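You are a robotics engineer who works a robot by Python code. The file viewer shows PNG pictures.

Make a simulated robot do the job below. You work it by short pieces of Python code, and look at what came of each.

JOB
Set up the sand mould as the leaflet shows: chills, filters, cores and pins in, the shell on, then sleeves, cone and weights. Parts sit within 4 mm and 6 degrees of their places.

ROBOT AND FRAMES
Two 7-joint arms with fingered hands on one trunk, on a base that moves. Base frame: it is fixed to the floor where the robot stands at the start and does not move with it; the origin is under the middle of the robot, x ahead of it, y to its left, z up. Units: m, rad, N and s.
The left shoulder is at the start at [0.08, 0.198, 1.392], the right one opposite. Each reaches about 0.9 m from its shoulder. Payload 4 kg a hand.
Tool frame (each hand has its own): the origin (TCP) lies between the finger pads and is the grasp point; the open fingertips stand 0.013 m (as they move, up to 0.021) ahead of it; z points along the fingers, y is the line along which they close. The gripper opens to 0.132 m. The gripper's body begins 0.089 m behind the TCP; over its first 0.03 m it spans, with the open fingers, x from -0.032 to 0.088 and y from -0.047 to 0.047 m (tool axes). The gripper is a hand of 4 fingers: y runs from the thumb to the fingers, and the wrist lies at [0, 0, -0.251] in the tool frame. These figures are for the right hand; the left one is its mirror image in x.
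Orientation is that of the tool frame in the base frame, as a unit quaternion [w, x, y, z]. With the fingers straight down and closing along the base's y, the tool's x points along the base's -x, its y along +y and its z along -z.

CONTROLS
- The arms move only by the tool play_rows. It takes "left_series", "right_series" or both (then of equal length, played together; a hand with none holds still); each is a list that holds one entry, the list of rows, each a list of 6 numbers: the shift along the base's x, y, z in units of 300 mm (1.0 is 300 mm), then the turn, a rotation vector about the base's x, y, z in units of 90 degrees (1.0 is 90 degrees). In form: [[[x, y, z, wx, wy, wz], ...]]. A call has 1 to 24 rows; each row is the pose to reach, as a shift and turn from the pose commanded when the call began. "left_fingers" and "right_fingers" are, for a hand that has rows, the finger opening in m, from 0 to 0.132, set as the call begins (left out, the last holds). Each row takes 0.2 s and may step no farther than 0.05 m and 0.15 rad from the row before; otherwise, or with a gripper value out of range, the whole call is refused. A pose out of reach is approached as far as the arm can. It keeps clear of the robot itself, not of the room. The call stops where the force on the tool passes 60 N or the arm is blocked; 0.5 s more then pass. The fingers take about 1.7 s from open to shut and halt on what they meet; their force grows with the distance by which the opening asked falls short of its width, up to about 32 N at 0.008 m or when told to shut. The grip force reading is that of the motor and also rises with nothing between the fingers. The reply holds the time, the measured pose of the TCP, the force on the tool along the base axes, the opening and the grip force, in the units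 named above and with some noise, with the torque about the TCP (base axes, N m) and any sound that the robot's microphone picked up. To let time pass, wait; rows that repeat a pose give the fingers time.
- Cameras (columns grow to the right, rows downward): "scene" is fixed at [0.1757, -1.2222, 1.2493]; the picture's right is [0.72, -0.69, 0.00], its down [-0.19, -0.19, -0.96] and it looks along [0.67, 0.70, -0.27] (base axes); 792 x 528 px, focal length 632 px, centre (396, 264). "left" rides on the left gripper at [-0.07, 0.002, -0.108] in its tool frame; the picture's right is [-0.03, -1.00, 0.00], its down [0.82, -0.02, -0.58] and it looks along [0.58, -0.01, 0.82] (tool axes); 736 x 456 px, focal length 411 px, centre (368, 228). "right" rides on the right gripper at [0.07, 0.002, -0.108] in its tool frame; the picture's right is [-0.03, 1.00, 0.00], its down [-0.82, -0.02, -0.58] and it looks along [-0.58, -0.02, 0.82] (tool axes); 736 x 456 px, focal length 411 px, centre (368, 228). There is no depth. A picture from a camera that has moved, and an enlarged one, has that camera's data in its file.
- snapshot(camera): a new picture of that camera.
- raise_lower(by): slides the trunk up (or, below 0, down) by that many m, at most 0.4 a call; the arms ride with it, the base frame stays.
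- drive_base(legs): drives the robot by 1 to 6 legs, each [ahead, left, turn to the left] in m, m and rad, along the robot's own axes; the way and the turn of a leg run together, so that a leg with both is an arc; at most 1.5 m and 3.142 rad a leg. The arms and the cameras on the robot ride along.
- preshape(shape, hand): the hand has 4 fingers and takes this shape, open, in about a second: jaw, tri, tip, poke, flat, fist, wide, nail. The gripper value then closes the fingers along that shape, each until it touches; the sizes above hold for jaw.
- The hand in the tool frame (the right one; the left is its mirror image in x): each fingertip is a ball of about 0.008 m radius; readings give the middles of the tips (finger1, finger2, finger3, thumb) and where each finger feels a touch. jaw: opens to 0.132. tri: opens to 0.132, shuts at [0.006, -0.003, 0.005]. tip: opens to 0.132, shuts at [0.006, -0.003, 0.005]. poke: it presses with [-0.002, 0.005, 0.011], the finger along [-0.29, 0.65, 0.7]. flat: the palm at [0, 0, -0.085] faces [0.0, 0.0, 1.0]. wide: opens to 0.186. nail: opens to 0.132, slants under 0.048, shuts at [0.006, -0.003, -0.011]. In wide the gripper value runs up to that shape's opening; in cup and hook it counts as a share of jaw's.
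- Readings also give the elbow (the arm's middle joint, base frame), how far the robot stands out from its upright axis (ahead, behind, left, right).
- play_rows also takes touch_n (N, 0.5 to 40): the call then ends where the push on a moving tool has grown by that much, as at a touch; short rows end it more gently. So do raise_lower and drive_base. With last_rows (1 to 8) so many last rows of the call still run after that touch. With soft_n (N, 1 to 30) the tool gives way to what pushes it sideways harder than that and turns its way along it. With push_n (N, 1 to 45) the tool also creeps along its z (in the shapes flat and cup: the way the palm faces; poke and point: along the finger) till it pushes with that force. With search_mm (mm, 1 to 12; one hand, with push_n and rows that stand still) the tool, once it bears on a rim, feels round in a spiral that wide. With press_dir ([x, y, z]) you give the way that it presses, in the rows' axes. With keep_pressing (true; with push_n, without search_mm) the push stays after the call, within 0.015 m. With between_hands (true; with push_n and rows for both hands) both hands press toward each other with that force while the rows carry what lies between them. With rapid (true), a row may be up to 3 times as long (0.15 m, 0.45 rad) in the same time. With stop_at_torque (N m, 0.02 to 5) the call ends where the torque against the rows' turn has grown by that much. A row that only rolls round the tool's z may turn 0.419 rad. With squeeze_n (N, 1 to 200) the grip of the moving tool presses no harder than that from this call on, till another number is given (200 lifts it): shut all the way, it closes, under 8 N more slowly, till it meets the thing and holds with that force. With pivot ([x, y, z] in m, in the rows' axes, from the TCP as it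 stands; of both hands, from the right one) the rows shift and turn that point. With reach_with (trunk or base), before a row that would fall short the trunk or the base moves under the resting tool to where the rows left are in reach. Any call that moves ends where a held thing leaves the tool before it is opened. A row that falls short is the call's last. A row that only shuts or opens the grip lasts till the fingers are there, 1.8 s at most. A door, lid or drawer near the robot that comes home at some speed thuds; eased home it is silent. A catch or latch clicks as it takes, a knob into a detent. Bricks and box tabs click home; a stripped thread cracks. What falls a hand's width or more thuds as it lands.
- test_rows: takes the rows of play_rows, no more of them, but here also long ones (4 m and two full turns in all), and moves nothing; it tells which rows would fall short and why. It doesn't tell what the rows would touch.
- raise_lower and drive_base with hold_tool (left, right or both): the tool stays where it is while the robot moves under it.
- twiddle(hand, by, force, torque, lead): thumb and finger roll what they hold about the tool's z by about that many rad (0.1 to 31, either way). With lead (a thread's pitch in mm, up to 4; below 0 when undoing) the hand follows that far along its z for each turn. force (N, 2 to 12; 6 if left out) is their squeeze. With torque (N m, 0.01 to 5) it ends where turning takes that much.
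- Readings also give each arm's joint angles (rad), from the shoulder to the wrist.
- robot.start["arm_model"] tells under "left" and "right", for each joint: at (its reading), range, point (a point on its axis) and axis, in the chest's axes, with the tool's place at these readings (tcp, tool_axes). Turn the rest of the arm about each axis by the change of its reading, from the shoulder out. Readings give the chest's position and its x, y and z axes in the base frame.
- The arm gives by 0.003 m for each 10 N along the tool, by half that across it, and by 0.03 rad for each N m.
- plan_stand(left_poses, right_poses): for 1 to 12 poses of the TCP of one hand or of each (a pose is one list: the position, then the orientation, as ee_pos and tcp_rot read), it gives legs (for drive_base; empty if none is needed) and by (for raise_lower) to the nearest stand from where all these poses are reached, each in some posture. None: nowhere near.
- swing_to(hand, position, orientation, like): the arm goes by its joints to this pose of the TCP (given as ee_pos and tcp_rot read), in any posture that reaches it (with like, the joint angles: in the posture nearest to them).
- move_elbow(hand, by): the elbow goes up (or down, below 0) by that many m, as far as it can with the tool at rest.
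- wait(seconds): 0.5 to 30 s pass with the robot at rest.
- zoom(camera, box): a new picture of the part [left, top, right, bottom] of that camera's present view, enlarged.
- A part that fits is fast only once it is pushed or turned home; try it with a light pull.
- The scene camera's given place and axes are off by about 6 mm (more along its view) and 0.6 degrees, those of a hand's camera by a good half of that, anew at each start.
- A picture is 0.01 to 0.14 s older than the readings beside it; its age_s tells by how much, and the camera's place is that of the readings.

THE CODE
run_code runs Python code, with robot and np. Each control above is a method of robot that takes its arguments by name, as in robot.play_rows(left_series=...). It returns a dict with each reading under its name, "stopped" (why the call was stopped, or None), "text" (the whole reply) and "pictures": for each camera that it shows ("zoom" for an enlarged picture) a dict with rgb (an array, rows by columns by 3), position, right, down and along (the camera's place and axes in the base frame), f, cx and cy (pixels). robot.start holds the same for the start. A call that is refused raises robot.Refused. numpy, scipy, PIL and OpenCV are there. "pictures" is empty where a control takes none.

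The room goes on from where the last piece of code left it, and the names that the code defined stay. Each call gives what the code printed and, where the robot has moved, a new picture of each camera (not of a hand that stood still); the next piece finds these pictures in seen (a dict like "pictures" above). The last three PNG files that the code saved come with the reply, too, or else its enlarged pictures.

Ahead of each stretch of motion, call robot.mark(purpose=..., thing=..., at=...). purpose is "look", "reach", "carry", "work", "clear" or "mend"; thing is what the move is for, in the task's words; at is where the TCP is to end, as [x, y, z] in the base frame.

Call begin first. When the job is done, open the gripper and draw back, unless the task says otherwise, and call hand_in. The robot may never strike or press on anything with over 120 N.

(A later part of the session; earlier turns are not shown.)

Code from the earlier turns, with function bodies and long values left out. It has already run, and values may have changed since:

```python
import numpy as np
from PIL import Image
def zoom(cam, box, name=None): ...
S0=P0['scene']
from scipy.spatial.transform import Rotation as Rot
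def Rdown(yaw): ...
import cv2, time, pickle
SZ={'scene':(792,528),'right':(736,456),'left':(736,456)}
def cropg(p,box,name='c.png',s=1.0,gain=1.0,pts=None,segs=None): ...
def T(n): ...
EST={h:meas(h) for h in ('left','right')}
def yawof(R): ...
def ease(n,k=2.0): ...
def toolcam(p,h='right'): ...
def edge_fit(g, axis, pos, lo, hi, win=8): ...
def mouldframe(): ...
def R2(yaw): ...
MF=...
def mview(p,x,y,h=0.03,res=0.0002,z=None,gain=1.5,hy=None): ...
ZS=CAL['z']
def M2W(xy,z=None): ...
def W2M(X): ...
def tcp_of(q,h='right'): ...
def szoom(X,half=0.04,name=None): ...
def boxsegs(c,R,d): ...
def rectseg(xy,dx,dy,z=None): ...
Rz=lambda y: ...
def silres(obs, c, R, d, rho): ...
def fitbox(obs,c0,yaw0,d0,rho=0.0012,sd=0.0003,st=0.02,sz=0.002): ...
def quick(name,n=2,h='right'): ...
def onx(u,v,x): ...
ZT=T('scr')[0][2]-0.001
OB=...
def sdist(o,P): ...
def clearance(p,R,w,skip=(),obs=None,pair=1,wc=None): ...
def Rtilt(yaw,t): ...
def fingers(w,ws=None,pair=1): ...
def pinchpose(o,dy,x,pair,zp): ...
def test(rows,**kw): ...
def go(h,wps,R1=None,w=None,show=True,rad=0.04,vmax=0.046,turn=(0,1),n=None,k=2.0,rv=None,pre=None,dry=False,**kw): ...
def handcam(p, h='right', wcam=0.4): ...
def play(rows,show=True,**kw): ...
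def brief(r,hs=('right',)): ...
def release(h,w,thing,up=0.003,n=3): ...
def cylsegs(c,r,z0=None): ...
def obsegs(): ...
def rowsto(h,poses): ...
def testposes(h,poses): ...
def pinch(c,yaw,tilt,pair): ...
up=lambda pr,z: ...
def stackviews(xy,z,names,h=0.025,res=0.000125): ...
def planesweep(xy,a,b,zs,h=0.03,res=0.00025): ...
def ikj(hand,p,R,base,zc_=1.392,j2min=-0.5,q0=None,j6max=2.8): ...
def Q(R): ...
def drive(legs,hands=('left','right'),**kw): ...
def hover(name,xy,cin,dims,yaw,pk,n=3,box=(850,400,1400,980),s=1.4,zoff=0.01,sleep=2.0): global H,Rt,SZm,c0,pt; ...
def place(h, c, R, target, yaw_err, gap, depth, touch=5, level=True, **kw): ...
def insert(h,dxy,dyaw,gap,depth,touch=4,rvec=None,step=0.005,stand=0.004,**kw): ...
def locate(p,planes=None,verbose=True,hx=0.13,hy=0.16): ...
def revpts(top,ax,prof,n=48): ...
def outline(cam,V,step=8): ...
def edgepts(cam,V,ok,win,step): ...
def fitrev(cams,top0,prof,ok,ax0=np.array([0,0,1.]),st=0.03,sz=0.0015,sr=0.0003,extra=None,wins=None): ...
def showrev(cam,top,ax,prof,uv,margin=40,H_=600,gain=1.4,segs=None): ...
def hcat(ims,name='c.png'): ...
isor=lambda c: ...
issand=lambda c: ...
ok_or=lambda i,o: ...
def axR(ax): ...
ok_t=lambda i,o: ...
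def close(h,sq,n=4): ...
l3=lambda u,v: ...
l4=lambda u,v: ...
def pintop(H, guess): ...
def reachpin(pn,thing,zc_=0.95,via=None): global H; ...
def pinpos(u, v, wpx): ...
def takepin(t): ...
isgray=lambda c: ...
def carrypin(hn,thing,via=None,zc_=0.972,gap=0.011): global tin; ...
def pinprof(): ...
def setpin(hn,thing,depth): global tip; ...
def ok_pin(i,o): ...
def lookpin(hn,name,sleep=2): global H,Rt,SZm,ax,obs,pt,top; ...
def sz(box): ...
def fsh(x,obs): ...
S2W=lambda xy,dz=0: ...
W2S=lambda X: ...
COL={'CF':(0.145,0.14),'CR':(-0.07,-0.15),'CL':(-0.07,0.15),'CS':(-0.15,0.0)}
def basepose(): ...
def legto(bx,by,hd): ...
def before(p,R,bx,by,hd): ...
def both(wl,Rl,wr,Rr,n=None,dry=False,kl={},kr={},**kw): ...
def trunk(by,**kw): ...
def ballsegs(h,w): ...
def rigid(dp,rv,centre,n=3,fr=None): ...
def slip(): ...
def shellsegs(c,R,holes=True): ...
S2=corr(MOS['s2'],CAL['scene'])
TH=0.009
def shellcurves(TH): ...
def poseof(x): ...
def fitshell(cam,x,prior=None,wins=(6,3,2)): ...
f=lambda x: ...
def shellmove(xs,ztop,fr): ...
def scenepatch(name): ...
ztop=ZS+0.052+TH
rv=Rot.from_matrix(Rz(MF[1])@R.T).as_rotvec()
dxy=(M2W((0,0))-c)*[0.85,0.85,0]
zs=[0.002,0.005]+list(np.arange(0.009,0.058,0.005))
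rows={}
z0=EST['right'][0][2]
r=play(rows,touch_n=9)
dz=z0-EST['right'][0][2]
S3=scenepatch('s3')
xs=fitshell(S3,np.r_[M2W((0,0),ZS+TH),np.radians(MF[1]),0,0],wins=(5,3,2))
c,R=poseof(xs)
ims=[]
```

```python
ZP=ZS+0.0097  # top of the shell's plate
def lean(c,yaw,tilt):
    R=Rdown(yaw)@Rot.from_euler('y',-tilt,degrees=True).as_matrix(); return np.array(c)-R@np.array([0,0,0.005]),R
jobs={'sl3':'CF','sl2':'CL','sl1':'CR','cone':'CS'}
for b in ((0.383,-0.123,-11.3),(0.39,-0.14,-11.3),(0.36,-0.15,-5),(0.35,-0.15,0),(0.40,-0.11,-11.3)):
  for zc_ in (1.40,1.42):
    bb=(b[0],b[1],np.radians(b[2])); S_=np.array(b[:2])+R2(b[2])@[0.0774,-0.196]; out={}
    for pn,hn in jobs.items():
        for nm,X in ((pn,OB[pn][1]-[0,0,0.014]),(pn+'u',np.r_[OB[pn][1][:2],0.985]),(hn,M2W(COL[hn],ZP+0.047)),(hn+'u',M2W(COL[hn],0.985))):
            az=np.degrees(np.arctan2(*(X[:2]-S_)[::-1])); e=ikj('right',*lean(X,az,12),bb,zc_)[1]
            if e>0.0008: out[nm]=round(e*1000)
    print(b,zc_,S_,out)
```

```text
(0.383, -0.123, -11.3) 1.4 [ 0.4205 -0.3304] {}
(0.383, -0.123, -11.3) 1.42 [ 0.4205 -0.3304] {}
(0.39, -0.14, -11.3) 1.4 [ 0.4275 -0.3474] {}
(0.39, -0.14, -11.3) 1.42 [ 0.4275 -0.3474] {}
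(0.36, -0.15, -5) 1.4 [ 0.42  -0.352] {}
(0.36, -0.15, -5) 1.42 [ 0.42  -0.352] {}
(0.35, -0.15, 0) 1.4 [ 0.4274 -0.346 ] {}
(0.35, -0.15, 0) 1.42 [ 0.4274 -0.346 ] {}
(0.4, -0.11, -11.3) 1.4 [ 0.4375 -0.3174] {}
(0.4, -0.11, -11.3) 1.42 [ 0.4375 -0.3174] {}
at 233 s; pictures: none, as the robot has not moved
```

```python
b_,h0=basepose(); goal=(0.385,-0.125,h0); SHO=np.array(goal[:2])+R2(h0)@[0.0774,-0.196]
azof=lambda X: np.degrees(np.arctan2(*(np.array(X)[:2]-SHO)[::-1]))
g,gR=lean(OB['sl2'][1]-[0,0,0.014],azof(OB['sl2'][1]),12)
pr,Rr=before(np.r_[g[:2],0.95],gR,*goal)
pl=np.r_[b_[:2]+R2(h0)@[0.30,0.47],1.04]; Rl=Rdown(h0+50); print(pl,pr)
l0=EST['left'][0]; r0=EST['right'][0]
robot.mark(purpose='clear',thing='shell',at=pr.tolist())
r=both([[l0[0],l0[1],1.0],pl],Rl,[[r0[0],r0[1],0.97],[0.68,-0.55,0.97],pr],Rr,kl=dict(rad=0.03,turn=(0.1,1)),kr=dict(rad=[0.025,0.1],turn=(0.08,1)))
robot.mark(purpose='reach',thing='first sleeve',at=g.tolist())
r=drive([legto(*goal)])
time.sleep(1)
p=zoom('right',[220,0,520,186]); H=handcam(p,wcam=0.5)
cropg(H,[0,0,736,456],'c.png',1,1.0,segs=cylsegs(OB['sl2'][1],0.021,ZT));
```

```text
[0.7024 0.1456 1.04  ] [ 0.5591 -0.785   0.95  ]
t 237.8 stopped: None
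left [0.7007 0.1468 1.0348] est [0.7007 0.1468 1.0348] yaw 39.3 zax [ 0.    -0.006 -1.   ] F [0.6, -0.3, 0.5]  T [-0.01, 0.0, 0.03] w 0.0 gf 32.2
right [ 0.5558 -0.7842  0.9474] est [ 0.5558 -0.7842  0.9474] yaw -57.1 zax [ 0.098 -0.178 -0.979] F [0.4, -0.3, -1.0]  T [0.01, -0.01, 0.0] w 0.0001 gf 32.2
t 239.8 stopped: None
left [0.7751 0.2824 1.0357] est [0.7751 0.2824 1.0357] yaw 39.3 zax [ 0.    -0.006 -1.   ] F [0.4, 0.2, 0.2]  T [-0.04, 0.03, -0.02] w 0.0 gf 32.1
right [ 0.6303 -0.6476  0.9468] est [ 0.6303 -0.6476  0.9468] yaw -57.4 zax [ 0.097 -0.182 -0.978] F [-1.5, -0.2, 0.2]  T [0.0, -0.01, -0.03] w 0.0001 gf 32.2
[0.3836, -0.1199, -0.196] [0.387, -0.1199, 1.4175]
at 240 s; pictures: scene, right, left, c.png
```

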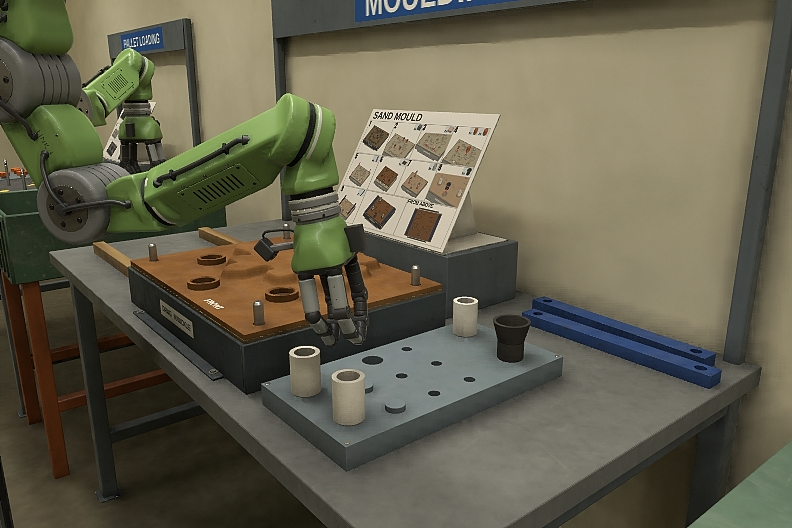

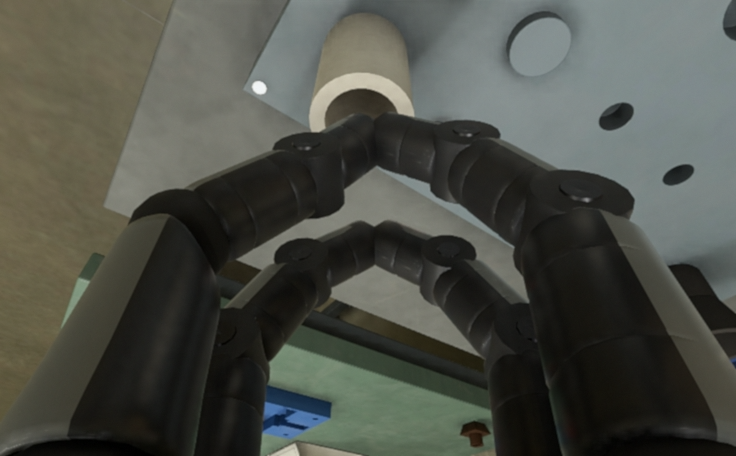

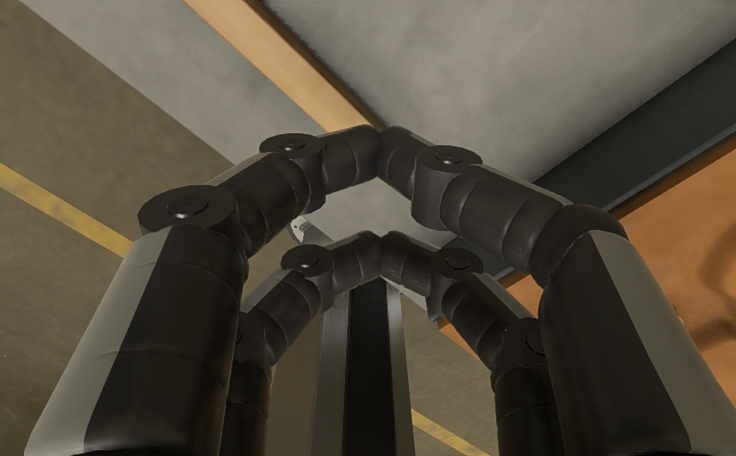

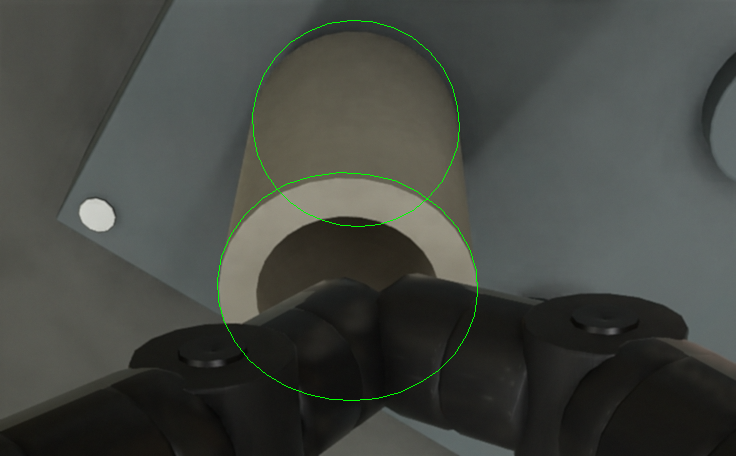

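```python
import inspect
p=robot.snapshot(camera='right')['pictures']['right']; Image.fromarray(p['rgb']).save('r.png')
p=robot.snapshot(camera='scene')['pictures']['scene']; Image.fromarray(p['rgb']).save('s.png')
print(OB)
```

```text
{'sl1': ('c', array([ 0.6334, -0.5541,  0.8944]), 0.021), 'sl3': ('c', array([ 0.9628, -0.5658,  0.8944]), 0.021), 'sl2': ('c', array([ 0.629 , -0.6548,  0.8944]), 0.021), 'cone': ('c', array([ 0.9404, -0.6796,  0.8945]), 0.0275), 'mould': ('b', array([ 0.8256, -0.1917,  0.8854]), np.float64(-4.680623583617124), 0.205, 0.275)}
at 240 s; pictures: r.png, s.png
```

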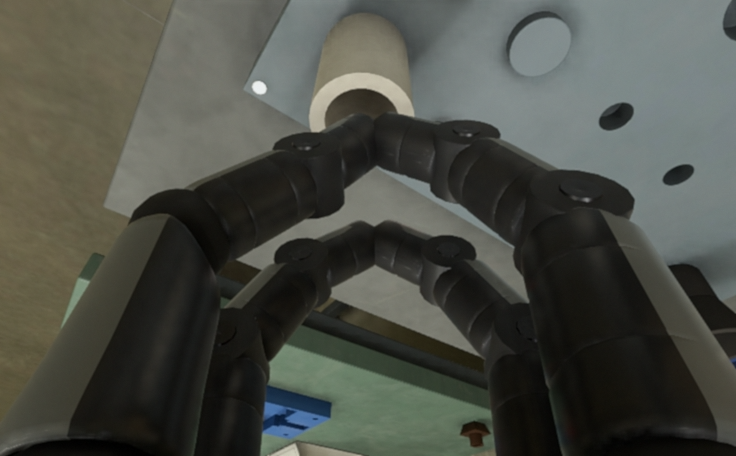

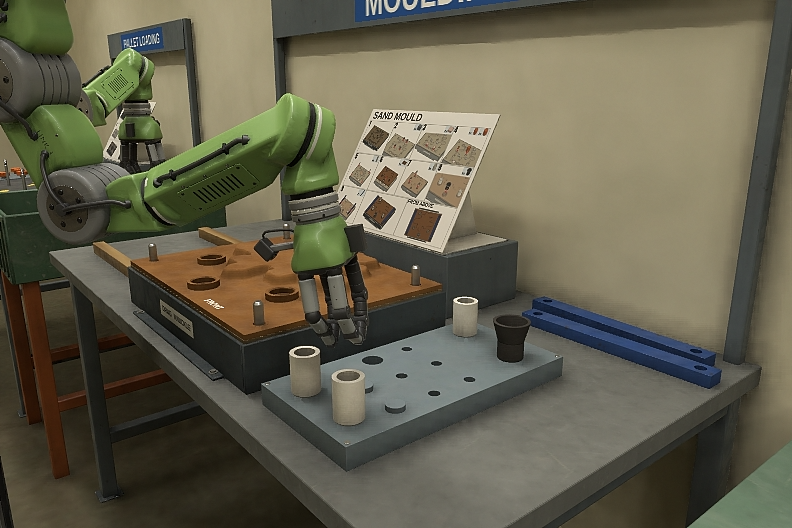

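```python
p=zoom('scene',[325,160,475,260],'l1.png')
Image.fromarray(p['rgb']).resize((1584,1056),Image.BICUBIC).save('l1.png')
p=zoom('scene',[360,105,510,205],'l2.png')
Image.fromarray(p['rgb']).resize((1584,1056),Image.BICUBIC).save('l2.png')
```

```text
at 240 s; pictures: l1.png, l2.png
```

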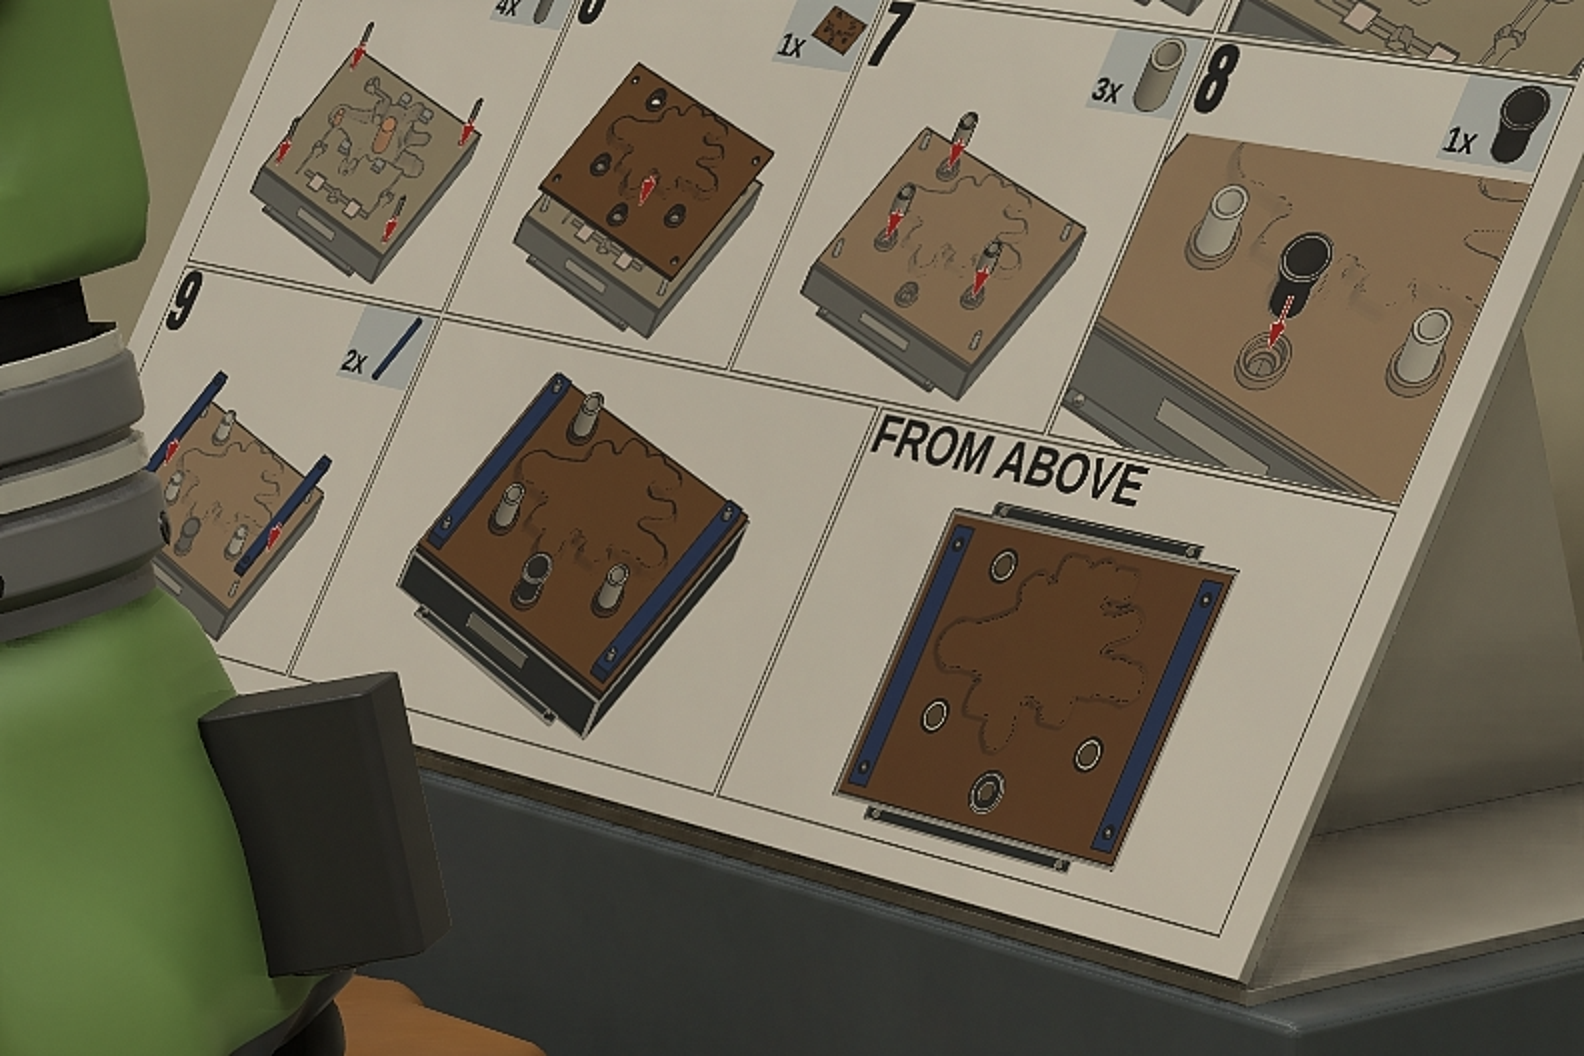

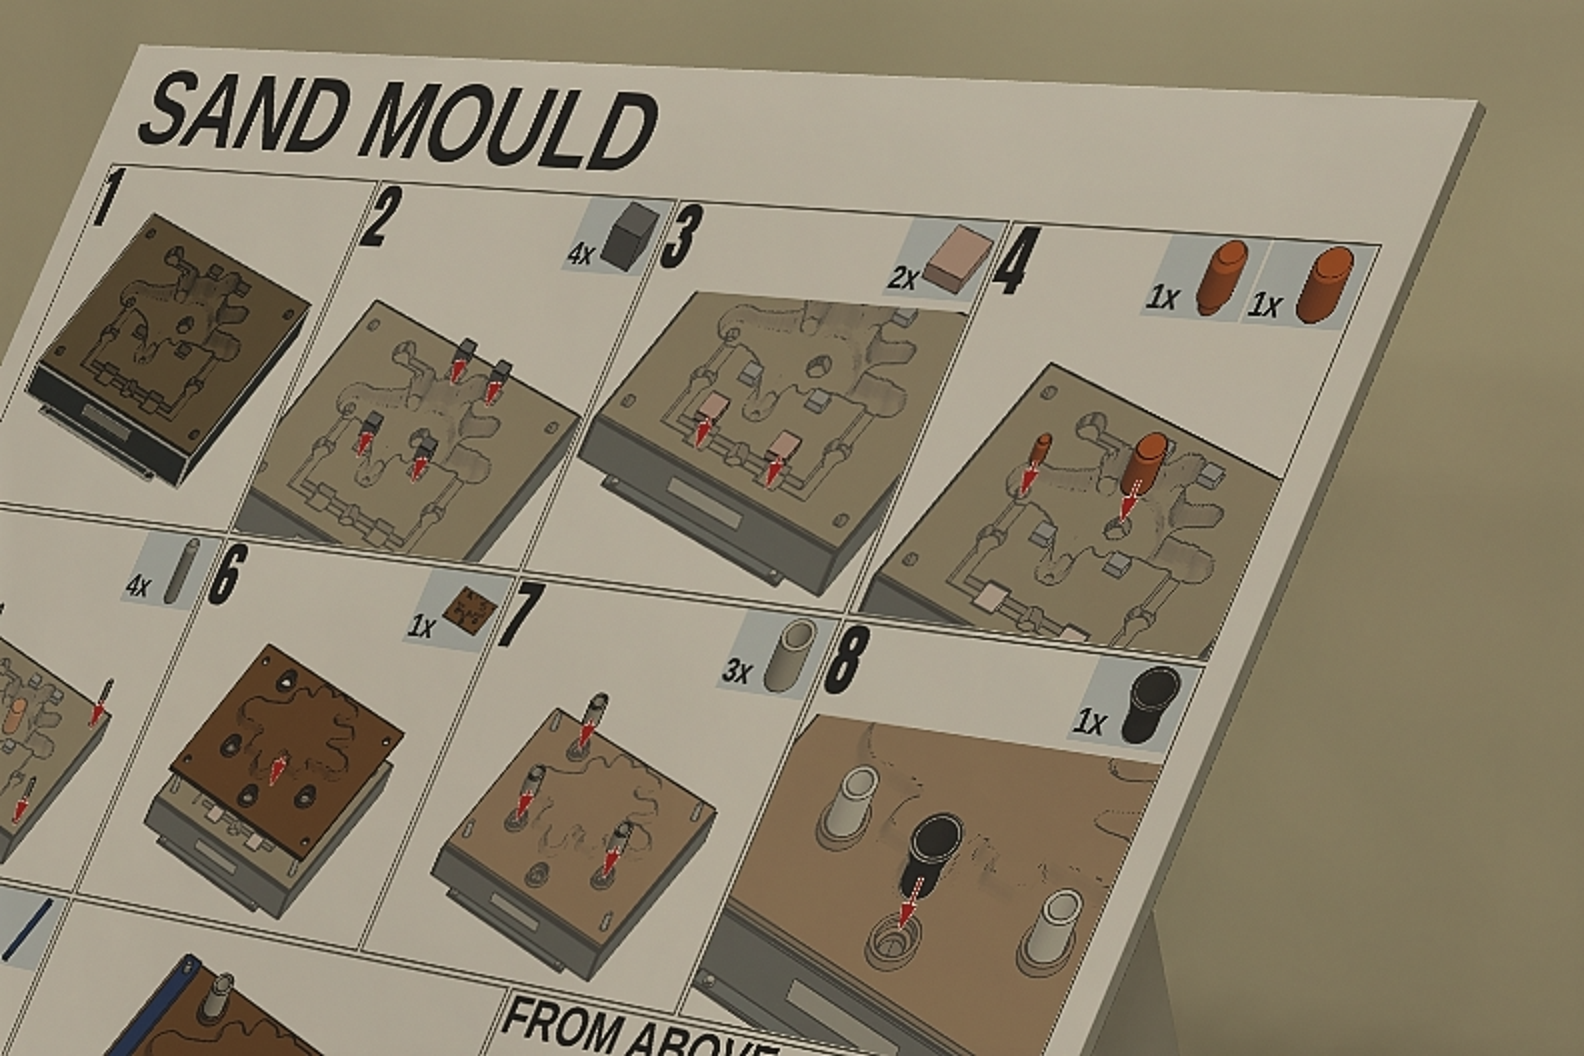

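```python
g2=g+np.array([0.0005,-0.0008,0])
robot.mark(purpose='reach',thing='first sleeve',at=g2.tolist())
r=go('right',[g2],gR,w=0.052,n=7)
print(r['right_fingertips'])
```

```text
t 241.5 stopped: None
right [ 0.6271 -0.6562  0.8863] est [ 0.6284 -0.6552  0.8856] yaw -57.2 zax [ 0.117 -0.168 -0.979] F [0.3, 0.4, 0.1]  T [0.02, 0.01, -0.02] w 0.0512 gf 0.0
[[0.0179, 0.0337, 0.0047], [-0.0173, 0.0341, 0.0058], [-0.0175, -0.0336, 0.0048], [0.0182, -0.034, 0.0057]]
at 242 s; pictures: scene, right
```

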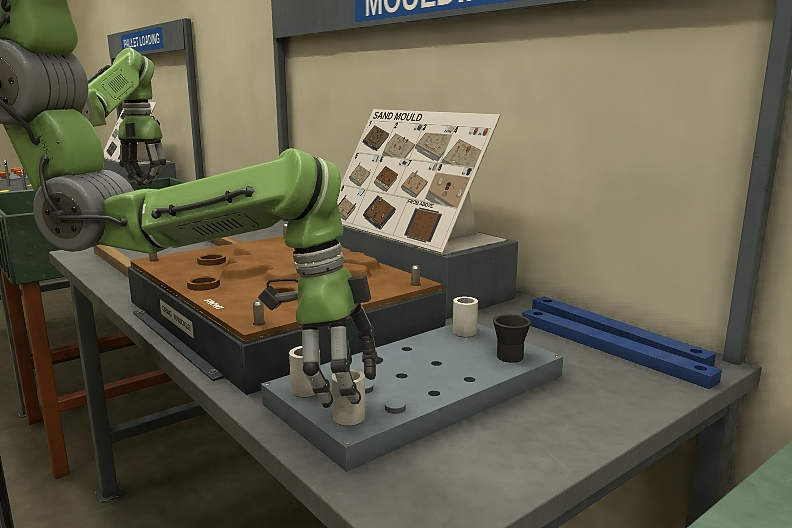

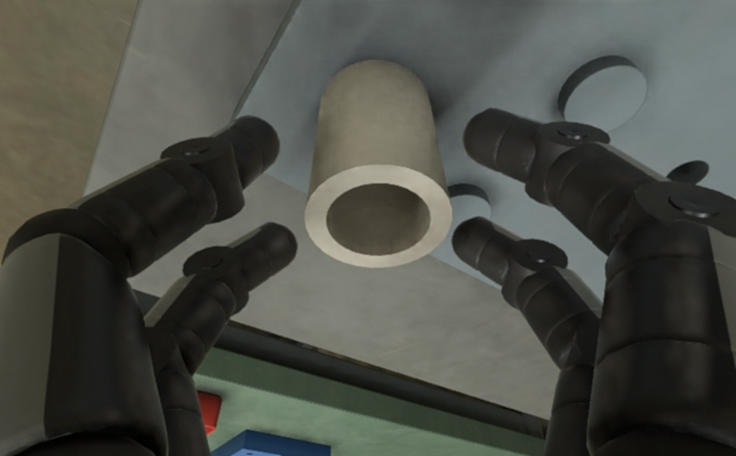

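```python
import time
SLP=[(0.021,0),(0.021,0.061)]
okS=lambda i,o: (i.sum()-o.sum()>15) or ((i[0]-i[2])-(o[0]-o[2])>10)
def inhand(top0,prof=SLP,ok=okS,name='f.png',ax0=np.array([0,0,1.]),h='right',st=0.03,sz=0.0015,wins=None,gain=1.2):
    p=robot.snapshot(camera=h)['pictures'][h]
    q=handcam(p,h,0.0)
    top,ax,obs=fitrev([q],top0,prof,ok,ax0=ax0,st=st,sz=sz,wins=wins)
    pe,Re=EST[h]; print('tool frame top',Re.T@(top-pe),'ax',(Re.T@ax).round(3))
    Image.fromarray(showrev(q,top,ax,prof,obs[0][1],gain=gain)).save(name)
    return top,ax,q
top,ax,q=inhand(OB['sl2'][1])
pe,Re=EST['right']; print('centre at grip level',Re.T@(top-ax*0.014-pe))
```

```text
rev top [ 0.6317 -0.6572  0.89  ] ax [-0.002  0.007  1.   ] dr 0.0009 n [138] res 0.07
tool frame top [-0.0043  0.0017 -0.0035] ax [-0.199  0.006 -0.98 ]
centre at grip level [-0.0015  0.0016  0.0102]
at 242 s; pictures: f.png
```

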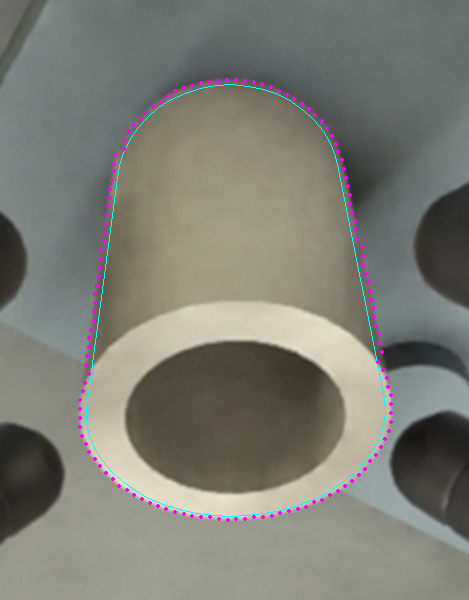

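```python
s1=szoom(OB['sl3'][1]-[0,0,0.03],0.04)
im1=cropg(s1,[200,0,600,528],None,1.5,1.2,segs=cylsegs(OB['sl3'][1],0.021,ZT))
s2=szoom(OB['sl2'][1]-[0,0,0.03],0.045)
im2=cropg(s2,[150,0,650,528],None,1.5,1.2,segs=cylsegs(OB['sl2'][1],0.021,ZT))
s3=szoom(OB['cone'][1]-[0,0,0.03],0.045)
im3=cropg(s3,[200,0,600,528],None,1.5,2.0)
Image.fromarray(np.hstack([np.array(im1),np.array(im2),np.array(im3)])).save('f.png')
```

```text
at 242 s; pictures: f.png
```

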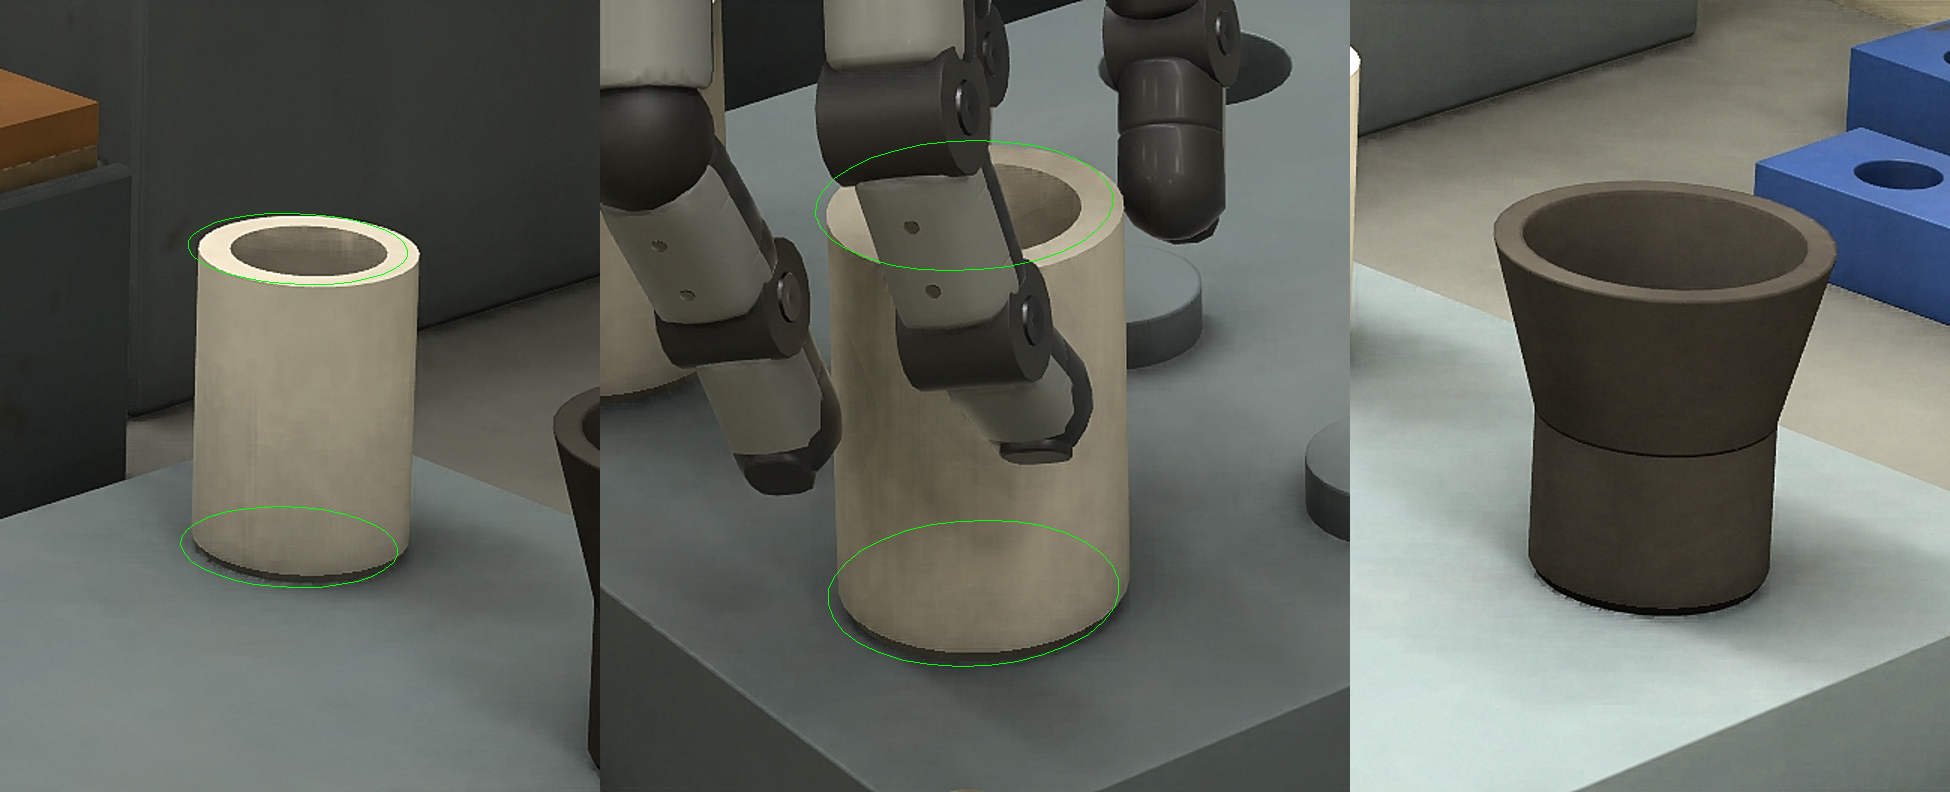

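```python
SLP=[(0.021,0),(0.021,0.0572),(0.0185,0.060)]
top,ax,q=inhand(OB['sl2'][1],SLP)
r=close('right',14,4)
```

```text
rev top [ 0.6294 -0.6538  0.8941] ax [ 0.004 -0.003  1.   ] dr -0.0002 n [138] res 0.05
tool frame top [-0.0012  0.0017 -0.0084] ax [-0.211  0.006 -0.978]
t 243.4 stopped: None
right [ 0.6272 -0.6561  0.8865] est [ 0.628  -0.6555  0.8859] yaw -57.2 zax [ 0.114 -0.169 -0.979] F [0.1, -0.4, -0.8] [0.04, 0.14, -0.02] T [0.01, -0.04, 0.01] w 0.024 gf 9.6
 touch [[0.0142, 0.0143, 0.0053], [-0.0148, 0.015, 0.0037], [-0.0145, -0.0164, 0.0043], [0.0151, -0.0135, 0.0051]]
[[0.0182, 0.0182, 0.0038], [-0.0183, 0.0199, 0.0052], [-0.0181, -0.0203, 0.005], [0.0191, -0.017, 0.0046]]
at 243 s; pictures: scene, right, f.png
```

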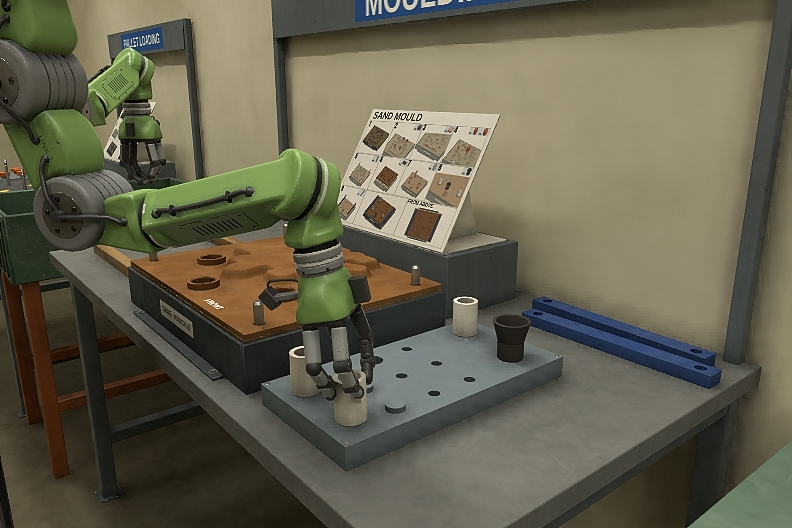

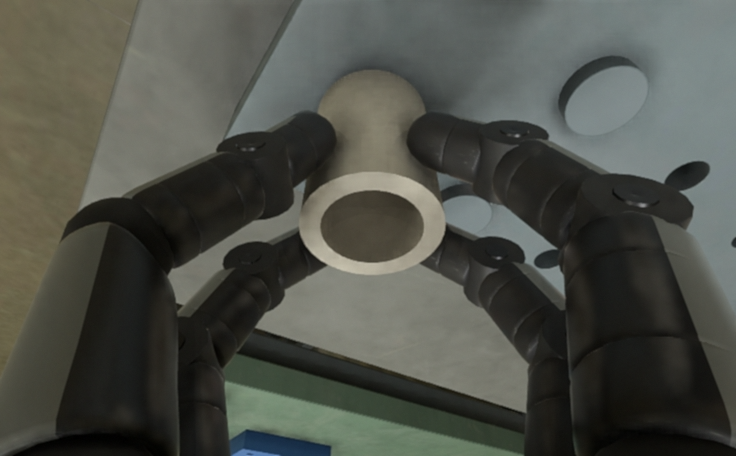

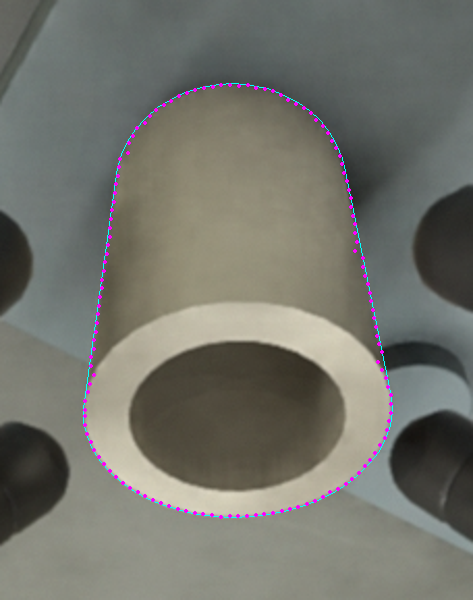

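```python
top,ax,q=inhand(top+np.array([-0.001,-0.001,0]),SLP,st=0.05,sz=0.0005)
def tohand(top,ax,h='right'):
    pe,Re=EST[h]; return Re.T@(top-pe),Re.T@ax
HT,HA=tohand(top,ax)
def colw(n,z=None): return M2W(np.array(COL[n])+[0,-0.0007],ZP+0.012 if z is None else z)
print(COL,ZP)
def hoverpose(tgt,HT,HA,L,gap,yaw,tilt=12):
    R=lean([0,0,0],yaw,tilt)[1]
    R=Rot.align_vectors([[0,0,1]],[R@HA])[0].as_matrix()@R
    top=np.array(tgt)+[0,0,gap+L]
    return top-R@HT,R
T=colw('CL'); hp,hR=hoverpose(T,HT,HA,0.06,0.012,azof(T)); print(T,hp,yawof(hR),hR[:,2])
p0=EST['right'][0]
wps=[p0+[0.005,0.0,0.075],np.array([0.735,-0.50,1.005]),np.array([0.775,-0.28,1.005]),hp+[0,-0.01,0.028],hp]
go('right',wps,hR,rad=0.07,turn=(0.06,0.92),dry=True)
```

```text
rev top [ 0.6293 -0.6578  0.8943] ax [-0.009  0.001  1.   ] dr 0.0001 n [104] res 0.15
tool frame top [-0.0043 -0.0002 -0.0077] ax [-0.199 -0.003 -0.98 ]
{'CF': (0.145, 0.14), 'CR': (-0.07, -0.15), 'CL': (-0.07, 0.15), 'CS': (-0.15, 0.0)} 0.8951410169790421
[ 0.768  -0.0372  0.9071] [ 0.7658 -0.0388  0.9707] 40.493232753822184 [ 0.1537  0.127  -0.9799]
rows 18 ok True
at 243 s; pictures: scene, f.png
```

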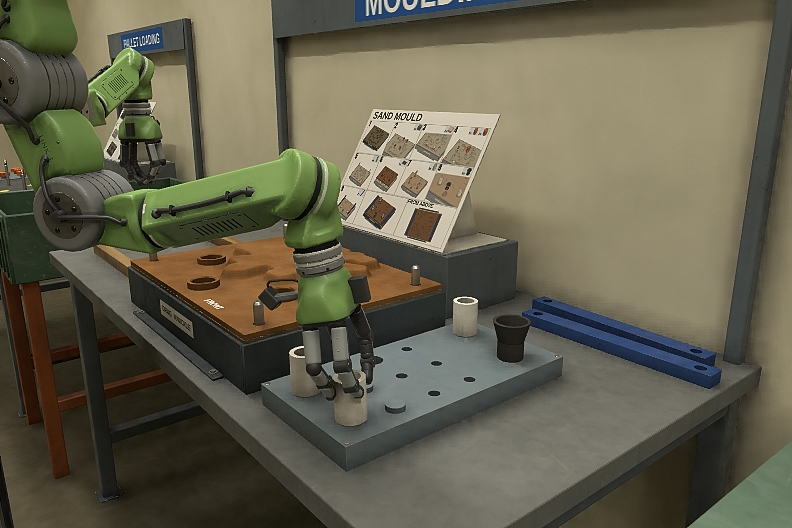

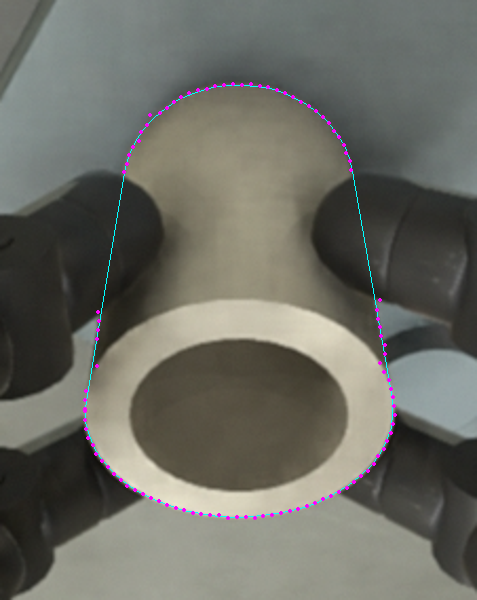

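```python
robot.mark(purpose='carry',thing='first sleeve',at=(hp-[0,0,0.024]).tolist())
r=go('right',wps,hR,rad=0.07,turn=(0.06,0.92))
```

```text
t 247.5 stopped: None
right [ 0.7672 -0.0369  0.9696] est [ 0.7663 -0.0382  0.9704] yaw 40.6 zax [ 0.154  0.129 -0.98 ] F [0.0, 0.3, 0.8]  T [-0.01, -0.03, 0.03] w 0.0227 gf 10.2
 touch [[0.0138, 0.0141, 0.0054], [-0.0157, 0.0151, 0.0039], [-0.0168, -0.016, 0.0032], [0.0148, -0.0143, 0.0056]]
at 247 s; pictures: scene, right
```

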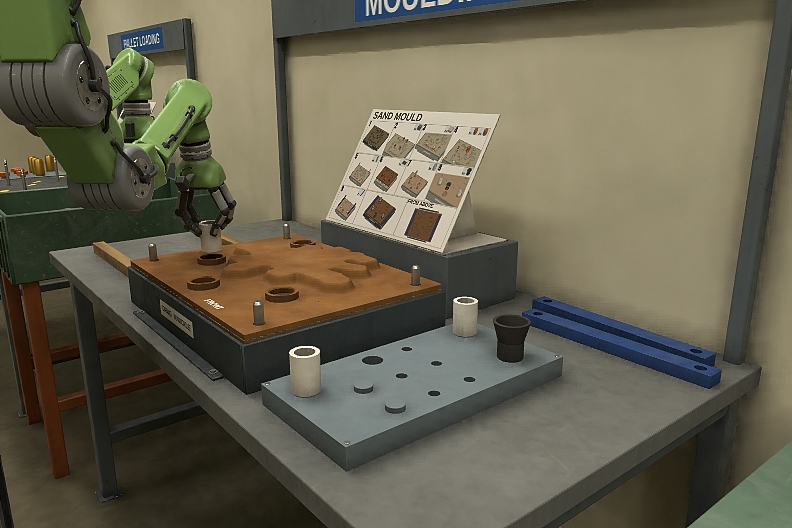

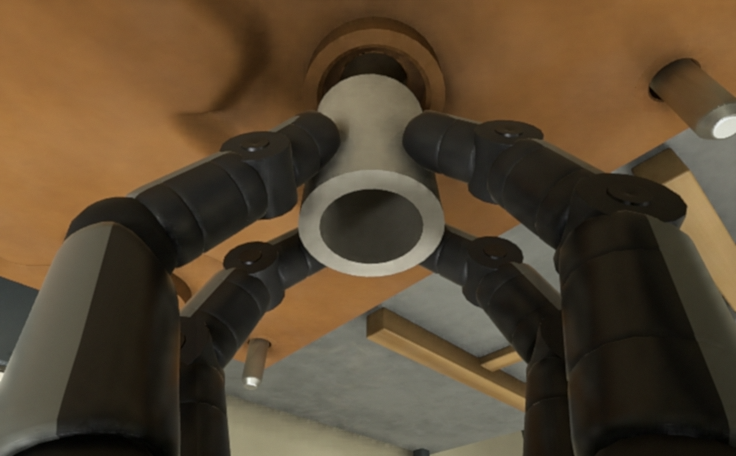

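```python
time.sleep(1.5)
okS2=lambda i,o: (i[2]/(i[0]+1)-o[2]/(o[0]+1)>0.12 and i.sum()>120) or (i.sum()-o.sum()>60)
def collarsegs(T): return cylsegs(T,0.029,ZP)+cylsegs(T,0.0235)
def overcollar(T,prof,ok,HT,HA,L=0.06,gain=1.3,st=0.05):
    p=robot.snapshot(camera='right')['pictures']['right']; q=handcam(p,'right',0.3); s=szoom(T+[0,0,0.03],0.05)
    pe,Re=EST['right']; top0=pe+Re@HT; ax0=Re@HA
    top,ax,obs=fitrev([q,s],top0,prof,ok,ax0=ax0,st=st,sz=0.002)
    ims=[showrev(c,top,ax,prof,o[1],segs=collarsegs(T),H_=800,gain=gain) for c,o in zip((q,s),obs)]
    Image.fromarray(np.hstack([i[:min(j.shape[0] for j in ims)] for i in ims])).save('f.png')
    print('foot',top-ax*L,'minus target',top-ax*L-T); return top,ax,q,s
top,ax,q,s=overcollar(T,SLP,okS2,HT,HA)
```

```text
rev top [ 0.7692 -0.037   0.9798] ax [-0.028  0.005  1.   ] dr -0.0001 n [96, 95] res 0.39
foot [ 0.7709 -0.0373  0.9198] minus target [ 0.0029 -0.0001  0.0127]
at 247 s; pictures: f.png
```

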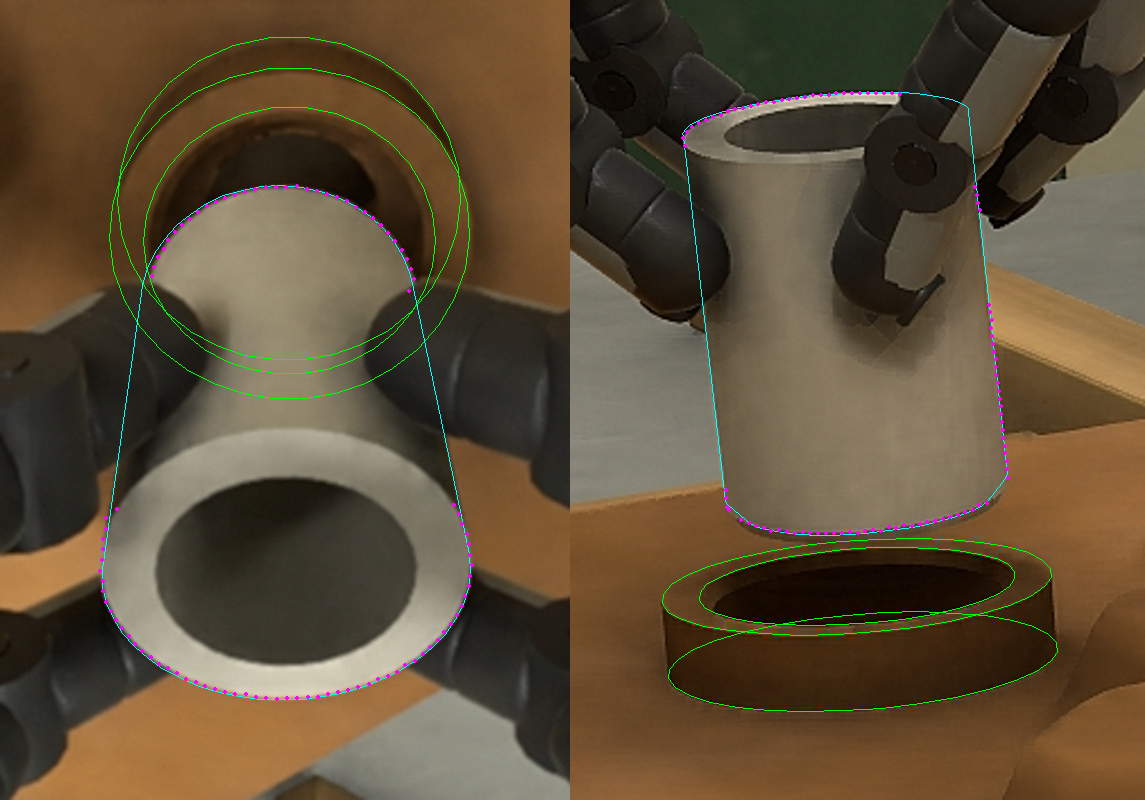

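```python
foot=top-ax*0.06+np.array([-0.0003,0.0004,-0.0007])
r=place('right',foot,axR(ax),T,0,foot[2]-T[2],0.0135,touch=4)
```

```text
t 249.2 stopped: stopped in row 6 (right hand): the force on the tool changed by as much as was asked; the commanded pose now lies on the row's line, as far along as the tool got
right [ 0.7648 -0.0386  0.9551] est [ 0.7648 -0.0386  0.9551] yaw 40.4 zax [ 0.126  0.135 -0.983] F [0.6, 1.2, -1.1]  T [0.05, -0.01, -0.03] w 0.0234 gf 12.2
 touch [[0.0144, 0.0144, 0.0062], [-0.0146, 0.0148, 0.0039], [-0.0163, -0.0168, 0.004], [0.0151, -0.0129, 0.005]]
went down 0.0153 of 0.0254 gap 0.0119
at 249 s; pictures: scene, right
```

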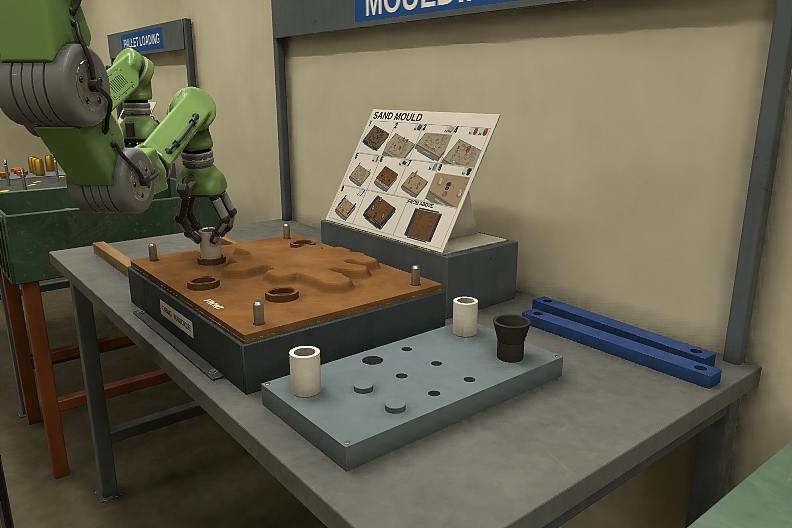

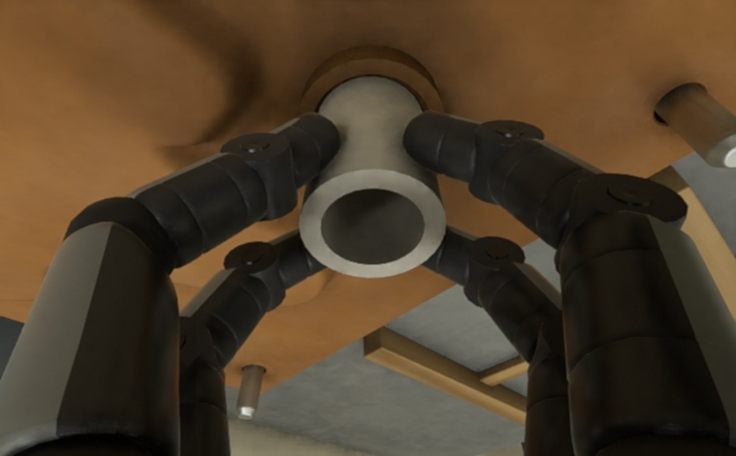

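```python
print(r['text'])
HT,HA=HT,HA
top,ax,q,s=overcollar(T,[(0.021,0),(0.021,0.05)],okS2,HT,HA)
```

```text
t: 249.2
left_ee_pos: [0.776, 0.2826, 1.035]
left_tcp_rot: [-0.001, -0.336, 0.942, -0.003]
left_force: [-0.1, 0.6, 0.0]
left_ft_torque: [0.0, 0.0, -0.01]
left_gripper_width: 0.0
left_finger_force: 32.6
left_shape: jaw
left_fingertips: [[-0.0182, 0.0046, 0.004], [0.0181, 0.0023, 0.0029], [0.0184, -0.0055, 0.0032], [-0.0194, -0.004, 0.0041]]
left_joint angles: [0.895, -0.616, 1.524, 1.052, 2.108, 2.571, -2.623]
left_elbow: [0.5435, 0.094, 1.2033]
right_ee_pos: [0.7648, -0.0386, 0.9551]
right_tcp_rot: [0.083, -0.343, 0.935, 0.042]
right_force: [0.6, 1.2, -1.1]
right_ft_torque: [0.05, -0.01, -0.03]
right_gripper_width: 0.0234
right_finger_force: 12.2
right_shape: tip
right_fingertips: [[0.0172, 0.0169, 0.0042], [-0.0184, 0.0187, 0.0035], [-0.0175, -0.0197, 0.0039], [0.0195, -0.0159, 0.0043]]
right_touch: [[0.0144, 0.0144, 0.0062], [-0.0146, 0.0148, 0.0039], [-0.0163, -0.0168, 0.004], [0.0151, -0.0129, 0.005]]
right_joint angles: [-0.894, 0.009, 0.45, 1.52, 2.356, 2.25, 0.761]
right_elbow: [0.5059, -0.2624, 1.1167]
right joints allow a turn about the tool's z of: [2.269, -3.84]
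trunk travel left (down, up): [-0.827, 0.013]
robot x, y, heading: [0.3835, -0.12, -0.196]
stands out: [0.418, 0.275, 0.555, 0.291]
chest position: [0.3856, -0.121, 1.4179]
chest axes: [[0.9802, -0.198, -0.0011], [0.198, 0.9802, -0.0014], [0.0013, 0.0012, 1.0]]
stops so far: 1
stopped in row 6 (right hand): the force on the tool changed by as much as was asked; the commanded pose now lies on the row's line, as far along as the tool got
rev top [ 0.7669 -0.0372  0.9643] ax [-0.024 -0.007  1.   ] dr 0.0 n [76, 72] res 0.31
foot [ 0.7683 -0.0368  0.9043] minus target [ 0.0003  0.0004 -0.0028]
at 249 s; pictures: f.png
```

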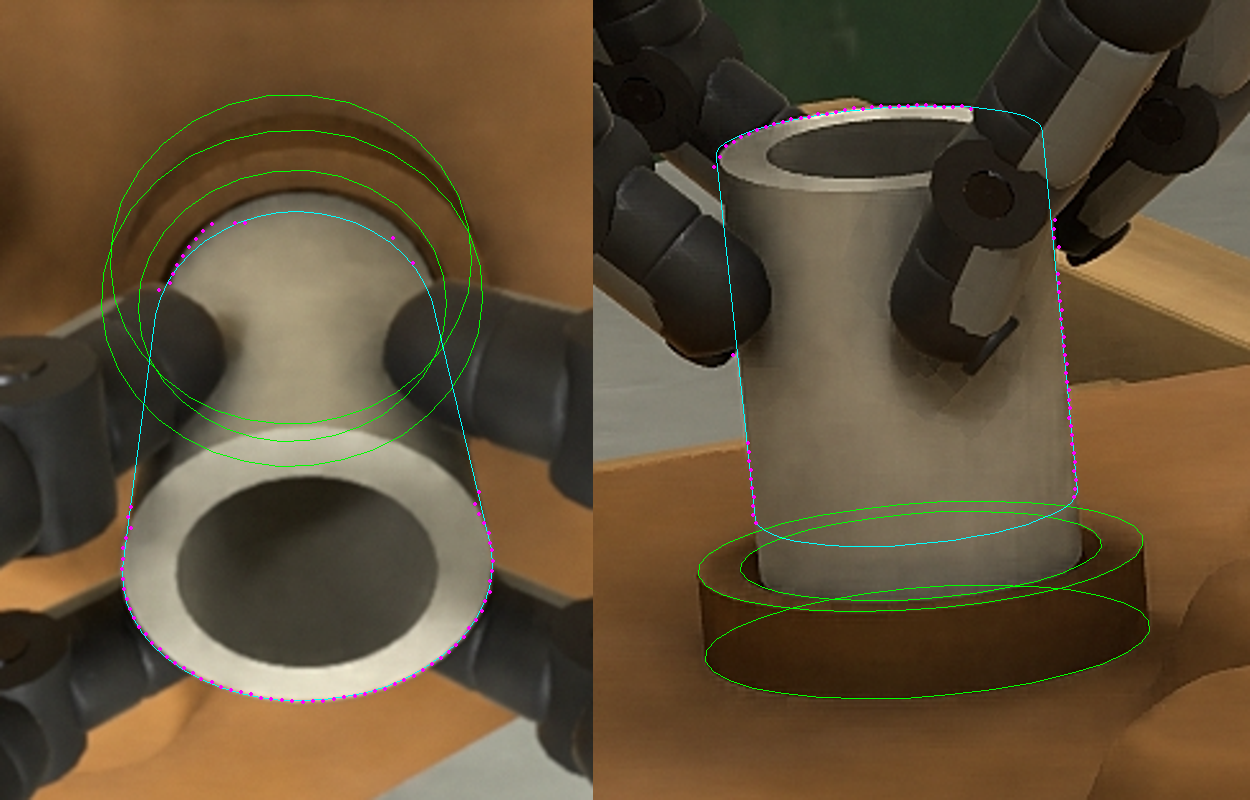

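```python
pz=zoom('right',[290,30,460,150]); qz=handcam(pz,'right',0.3)
im=cropg(qz,[0,0,qz['rgb'].shape[1],qz['rgb'].shape[0]],None,1.8,2.0)
s=szoom(T,0.035)
im2=cropg(s,[150,100,650,420],None,2.6,2.2)
a,b=np.array(im),np.array(im2); W=min(a.shape[1],b.shape[1])
Image.fromarray(np.vstack([a[:,:W],b[:,:W]])).save('f.png'); print(a.shape,b.shape)
```

```text
(820, 1324, 3) (832, 1300, 3)
at 249 s; pictures: f.png
```

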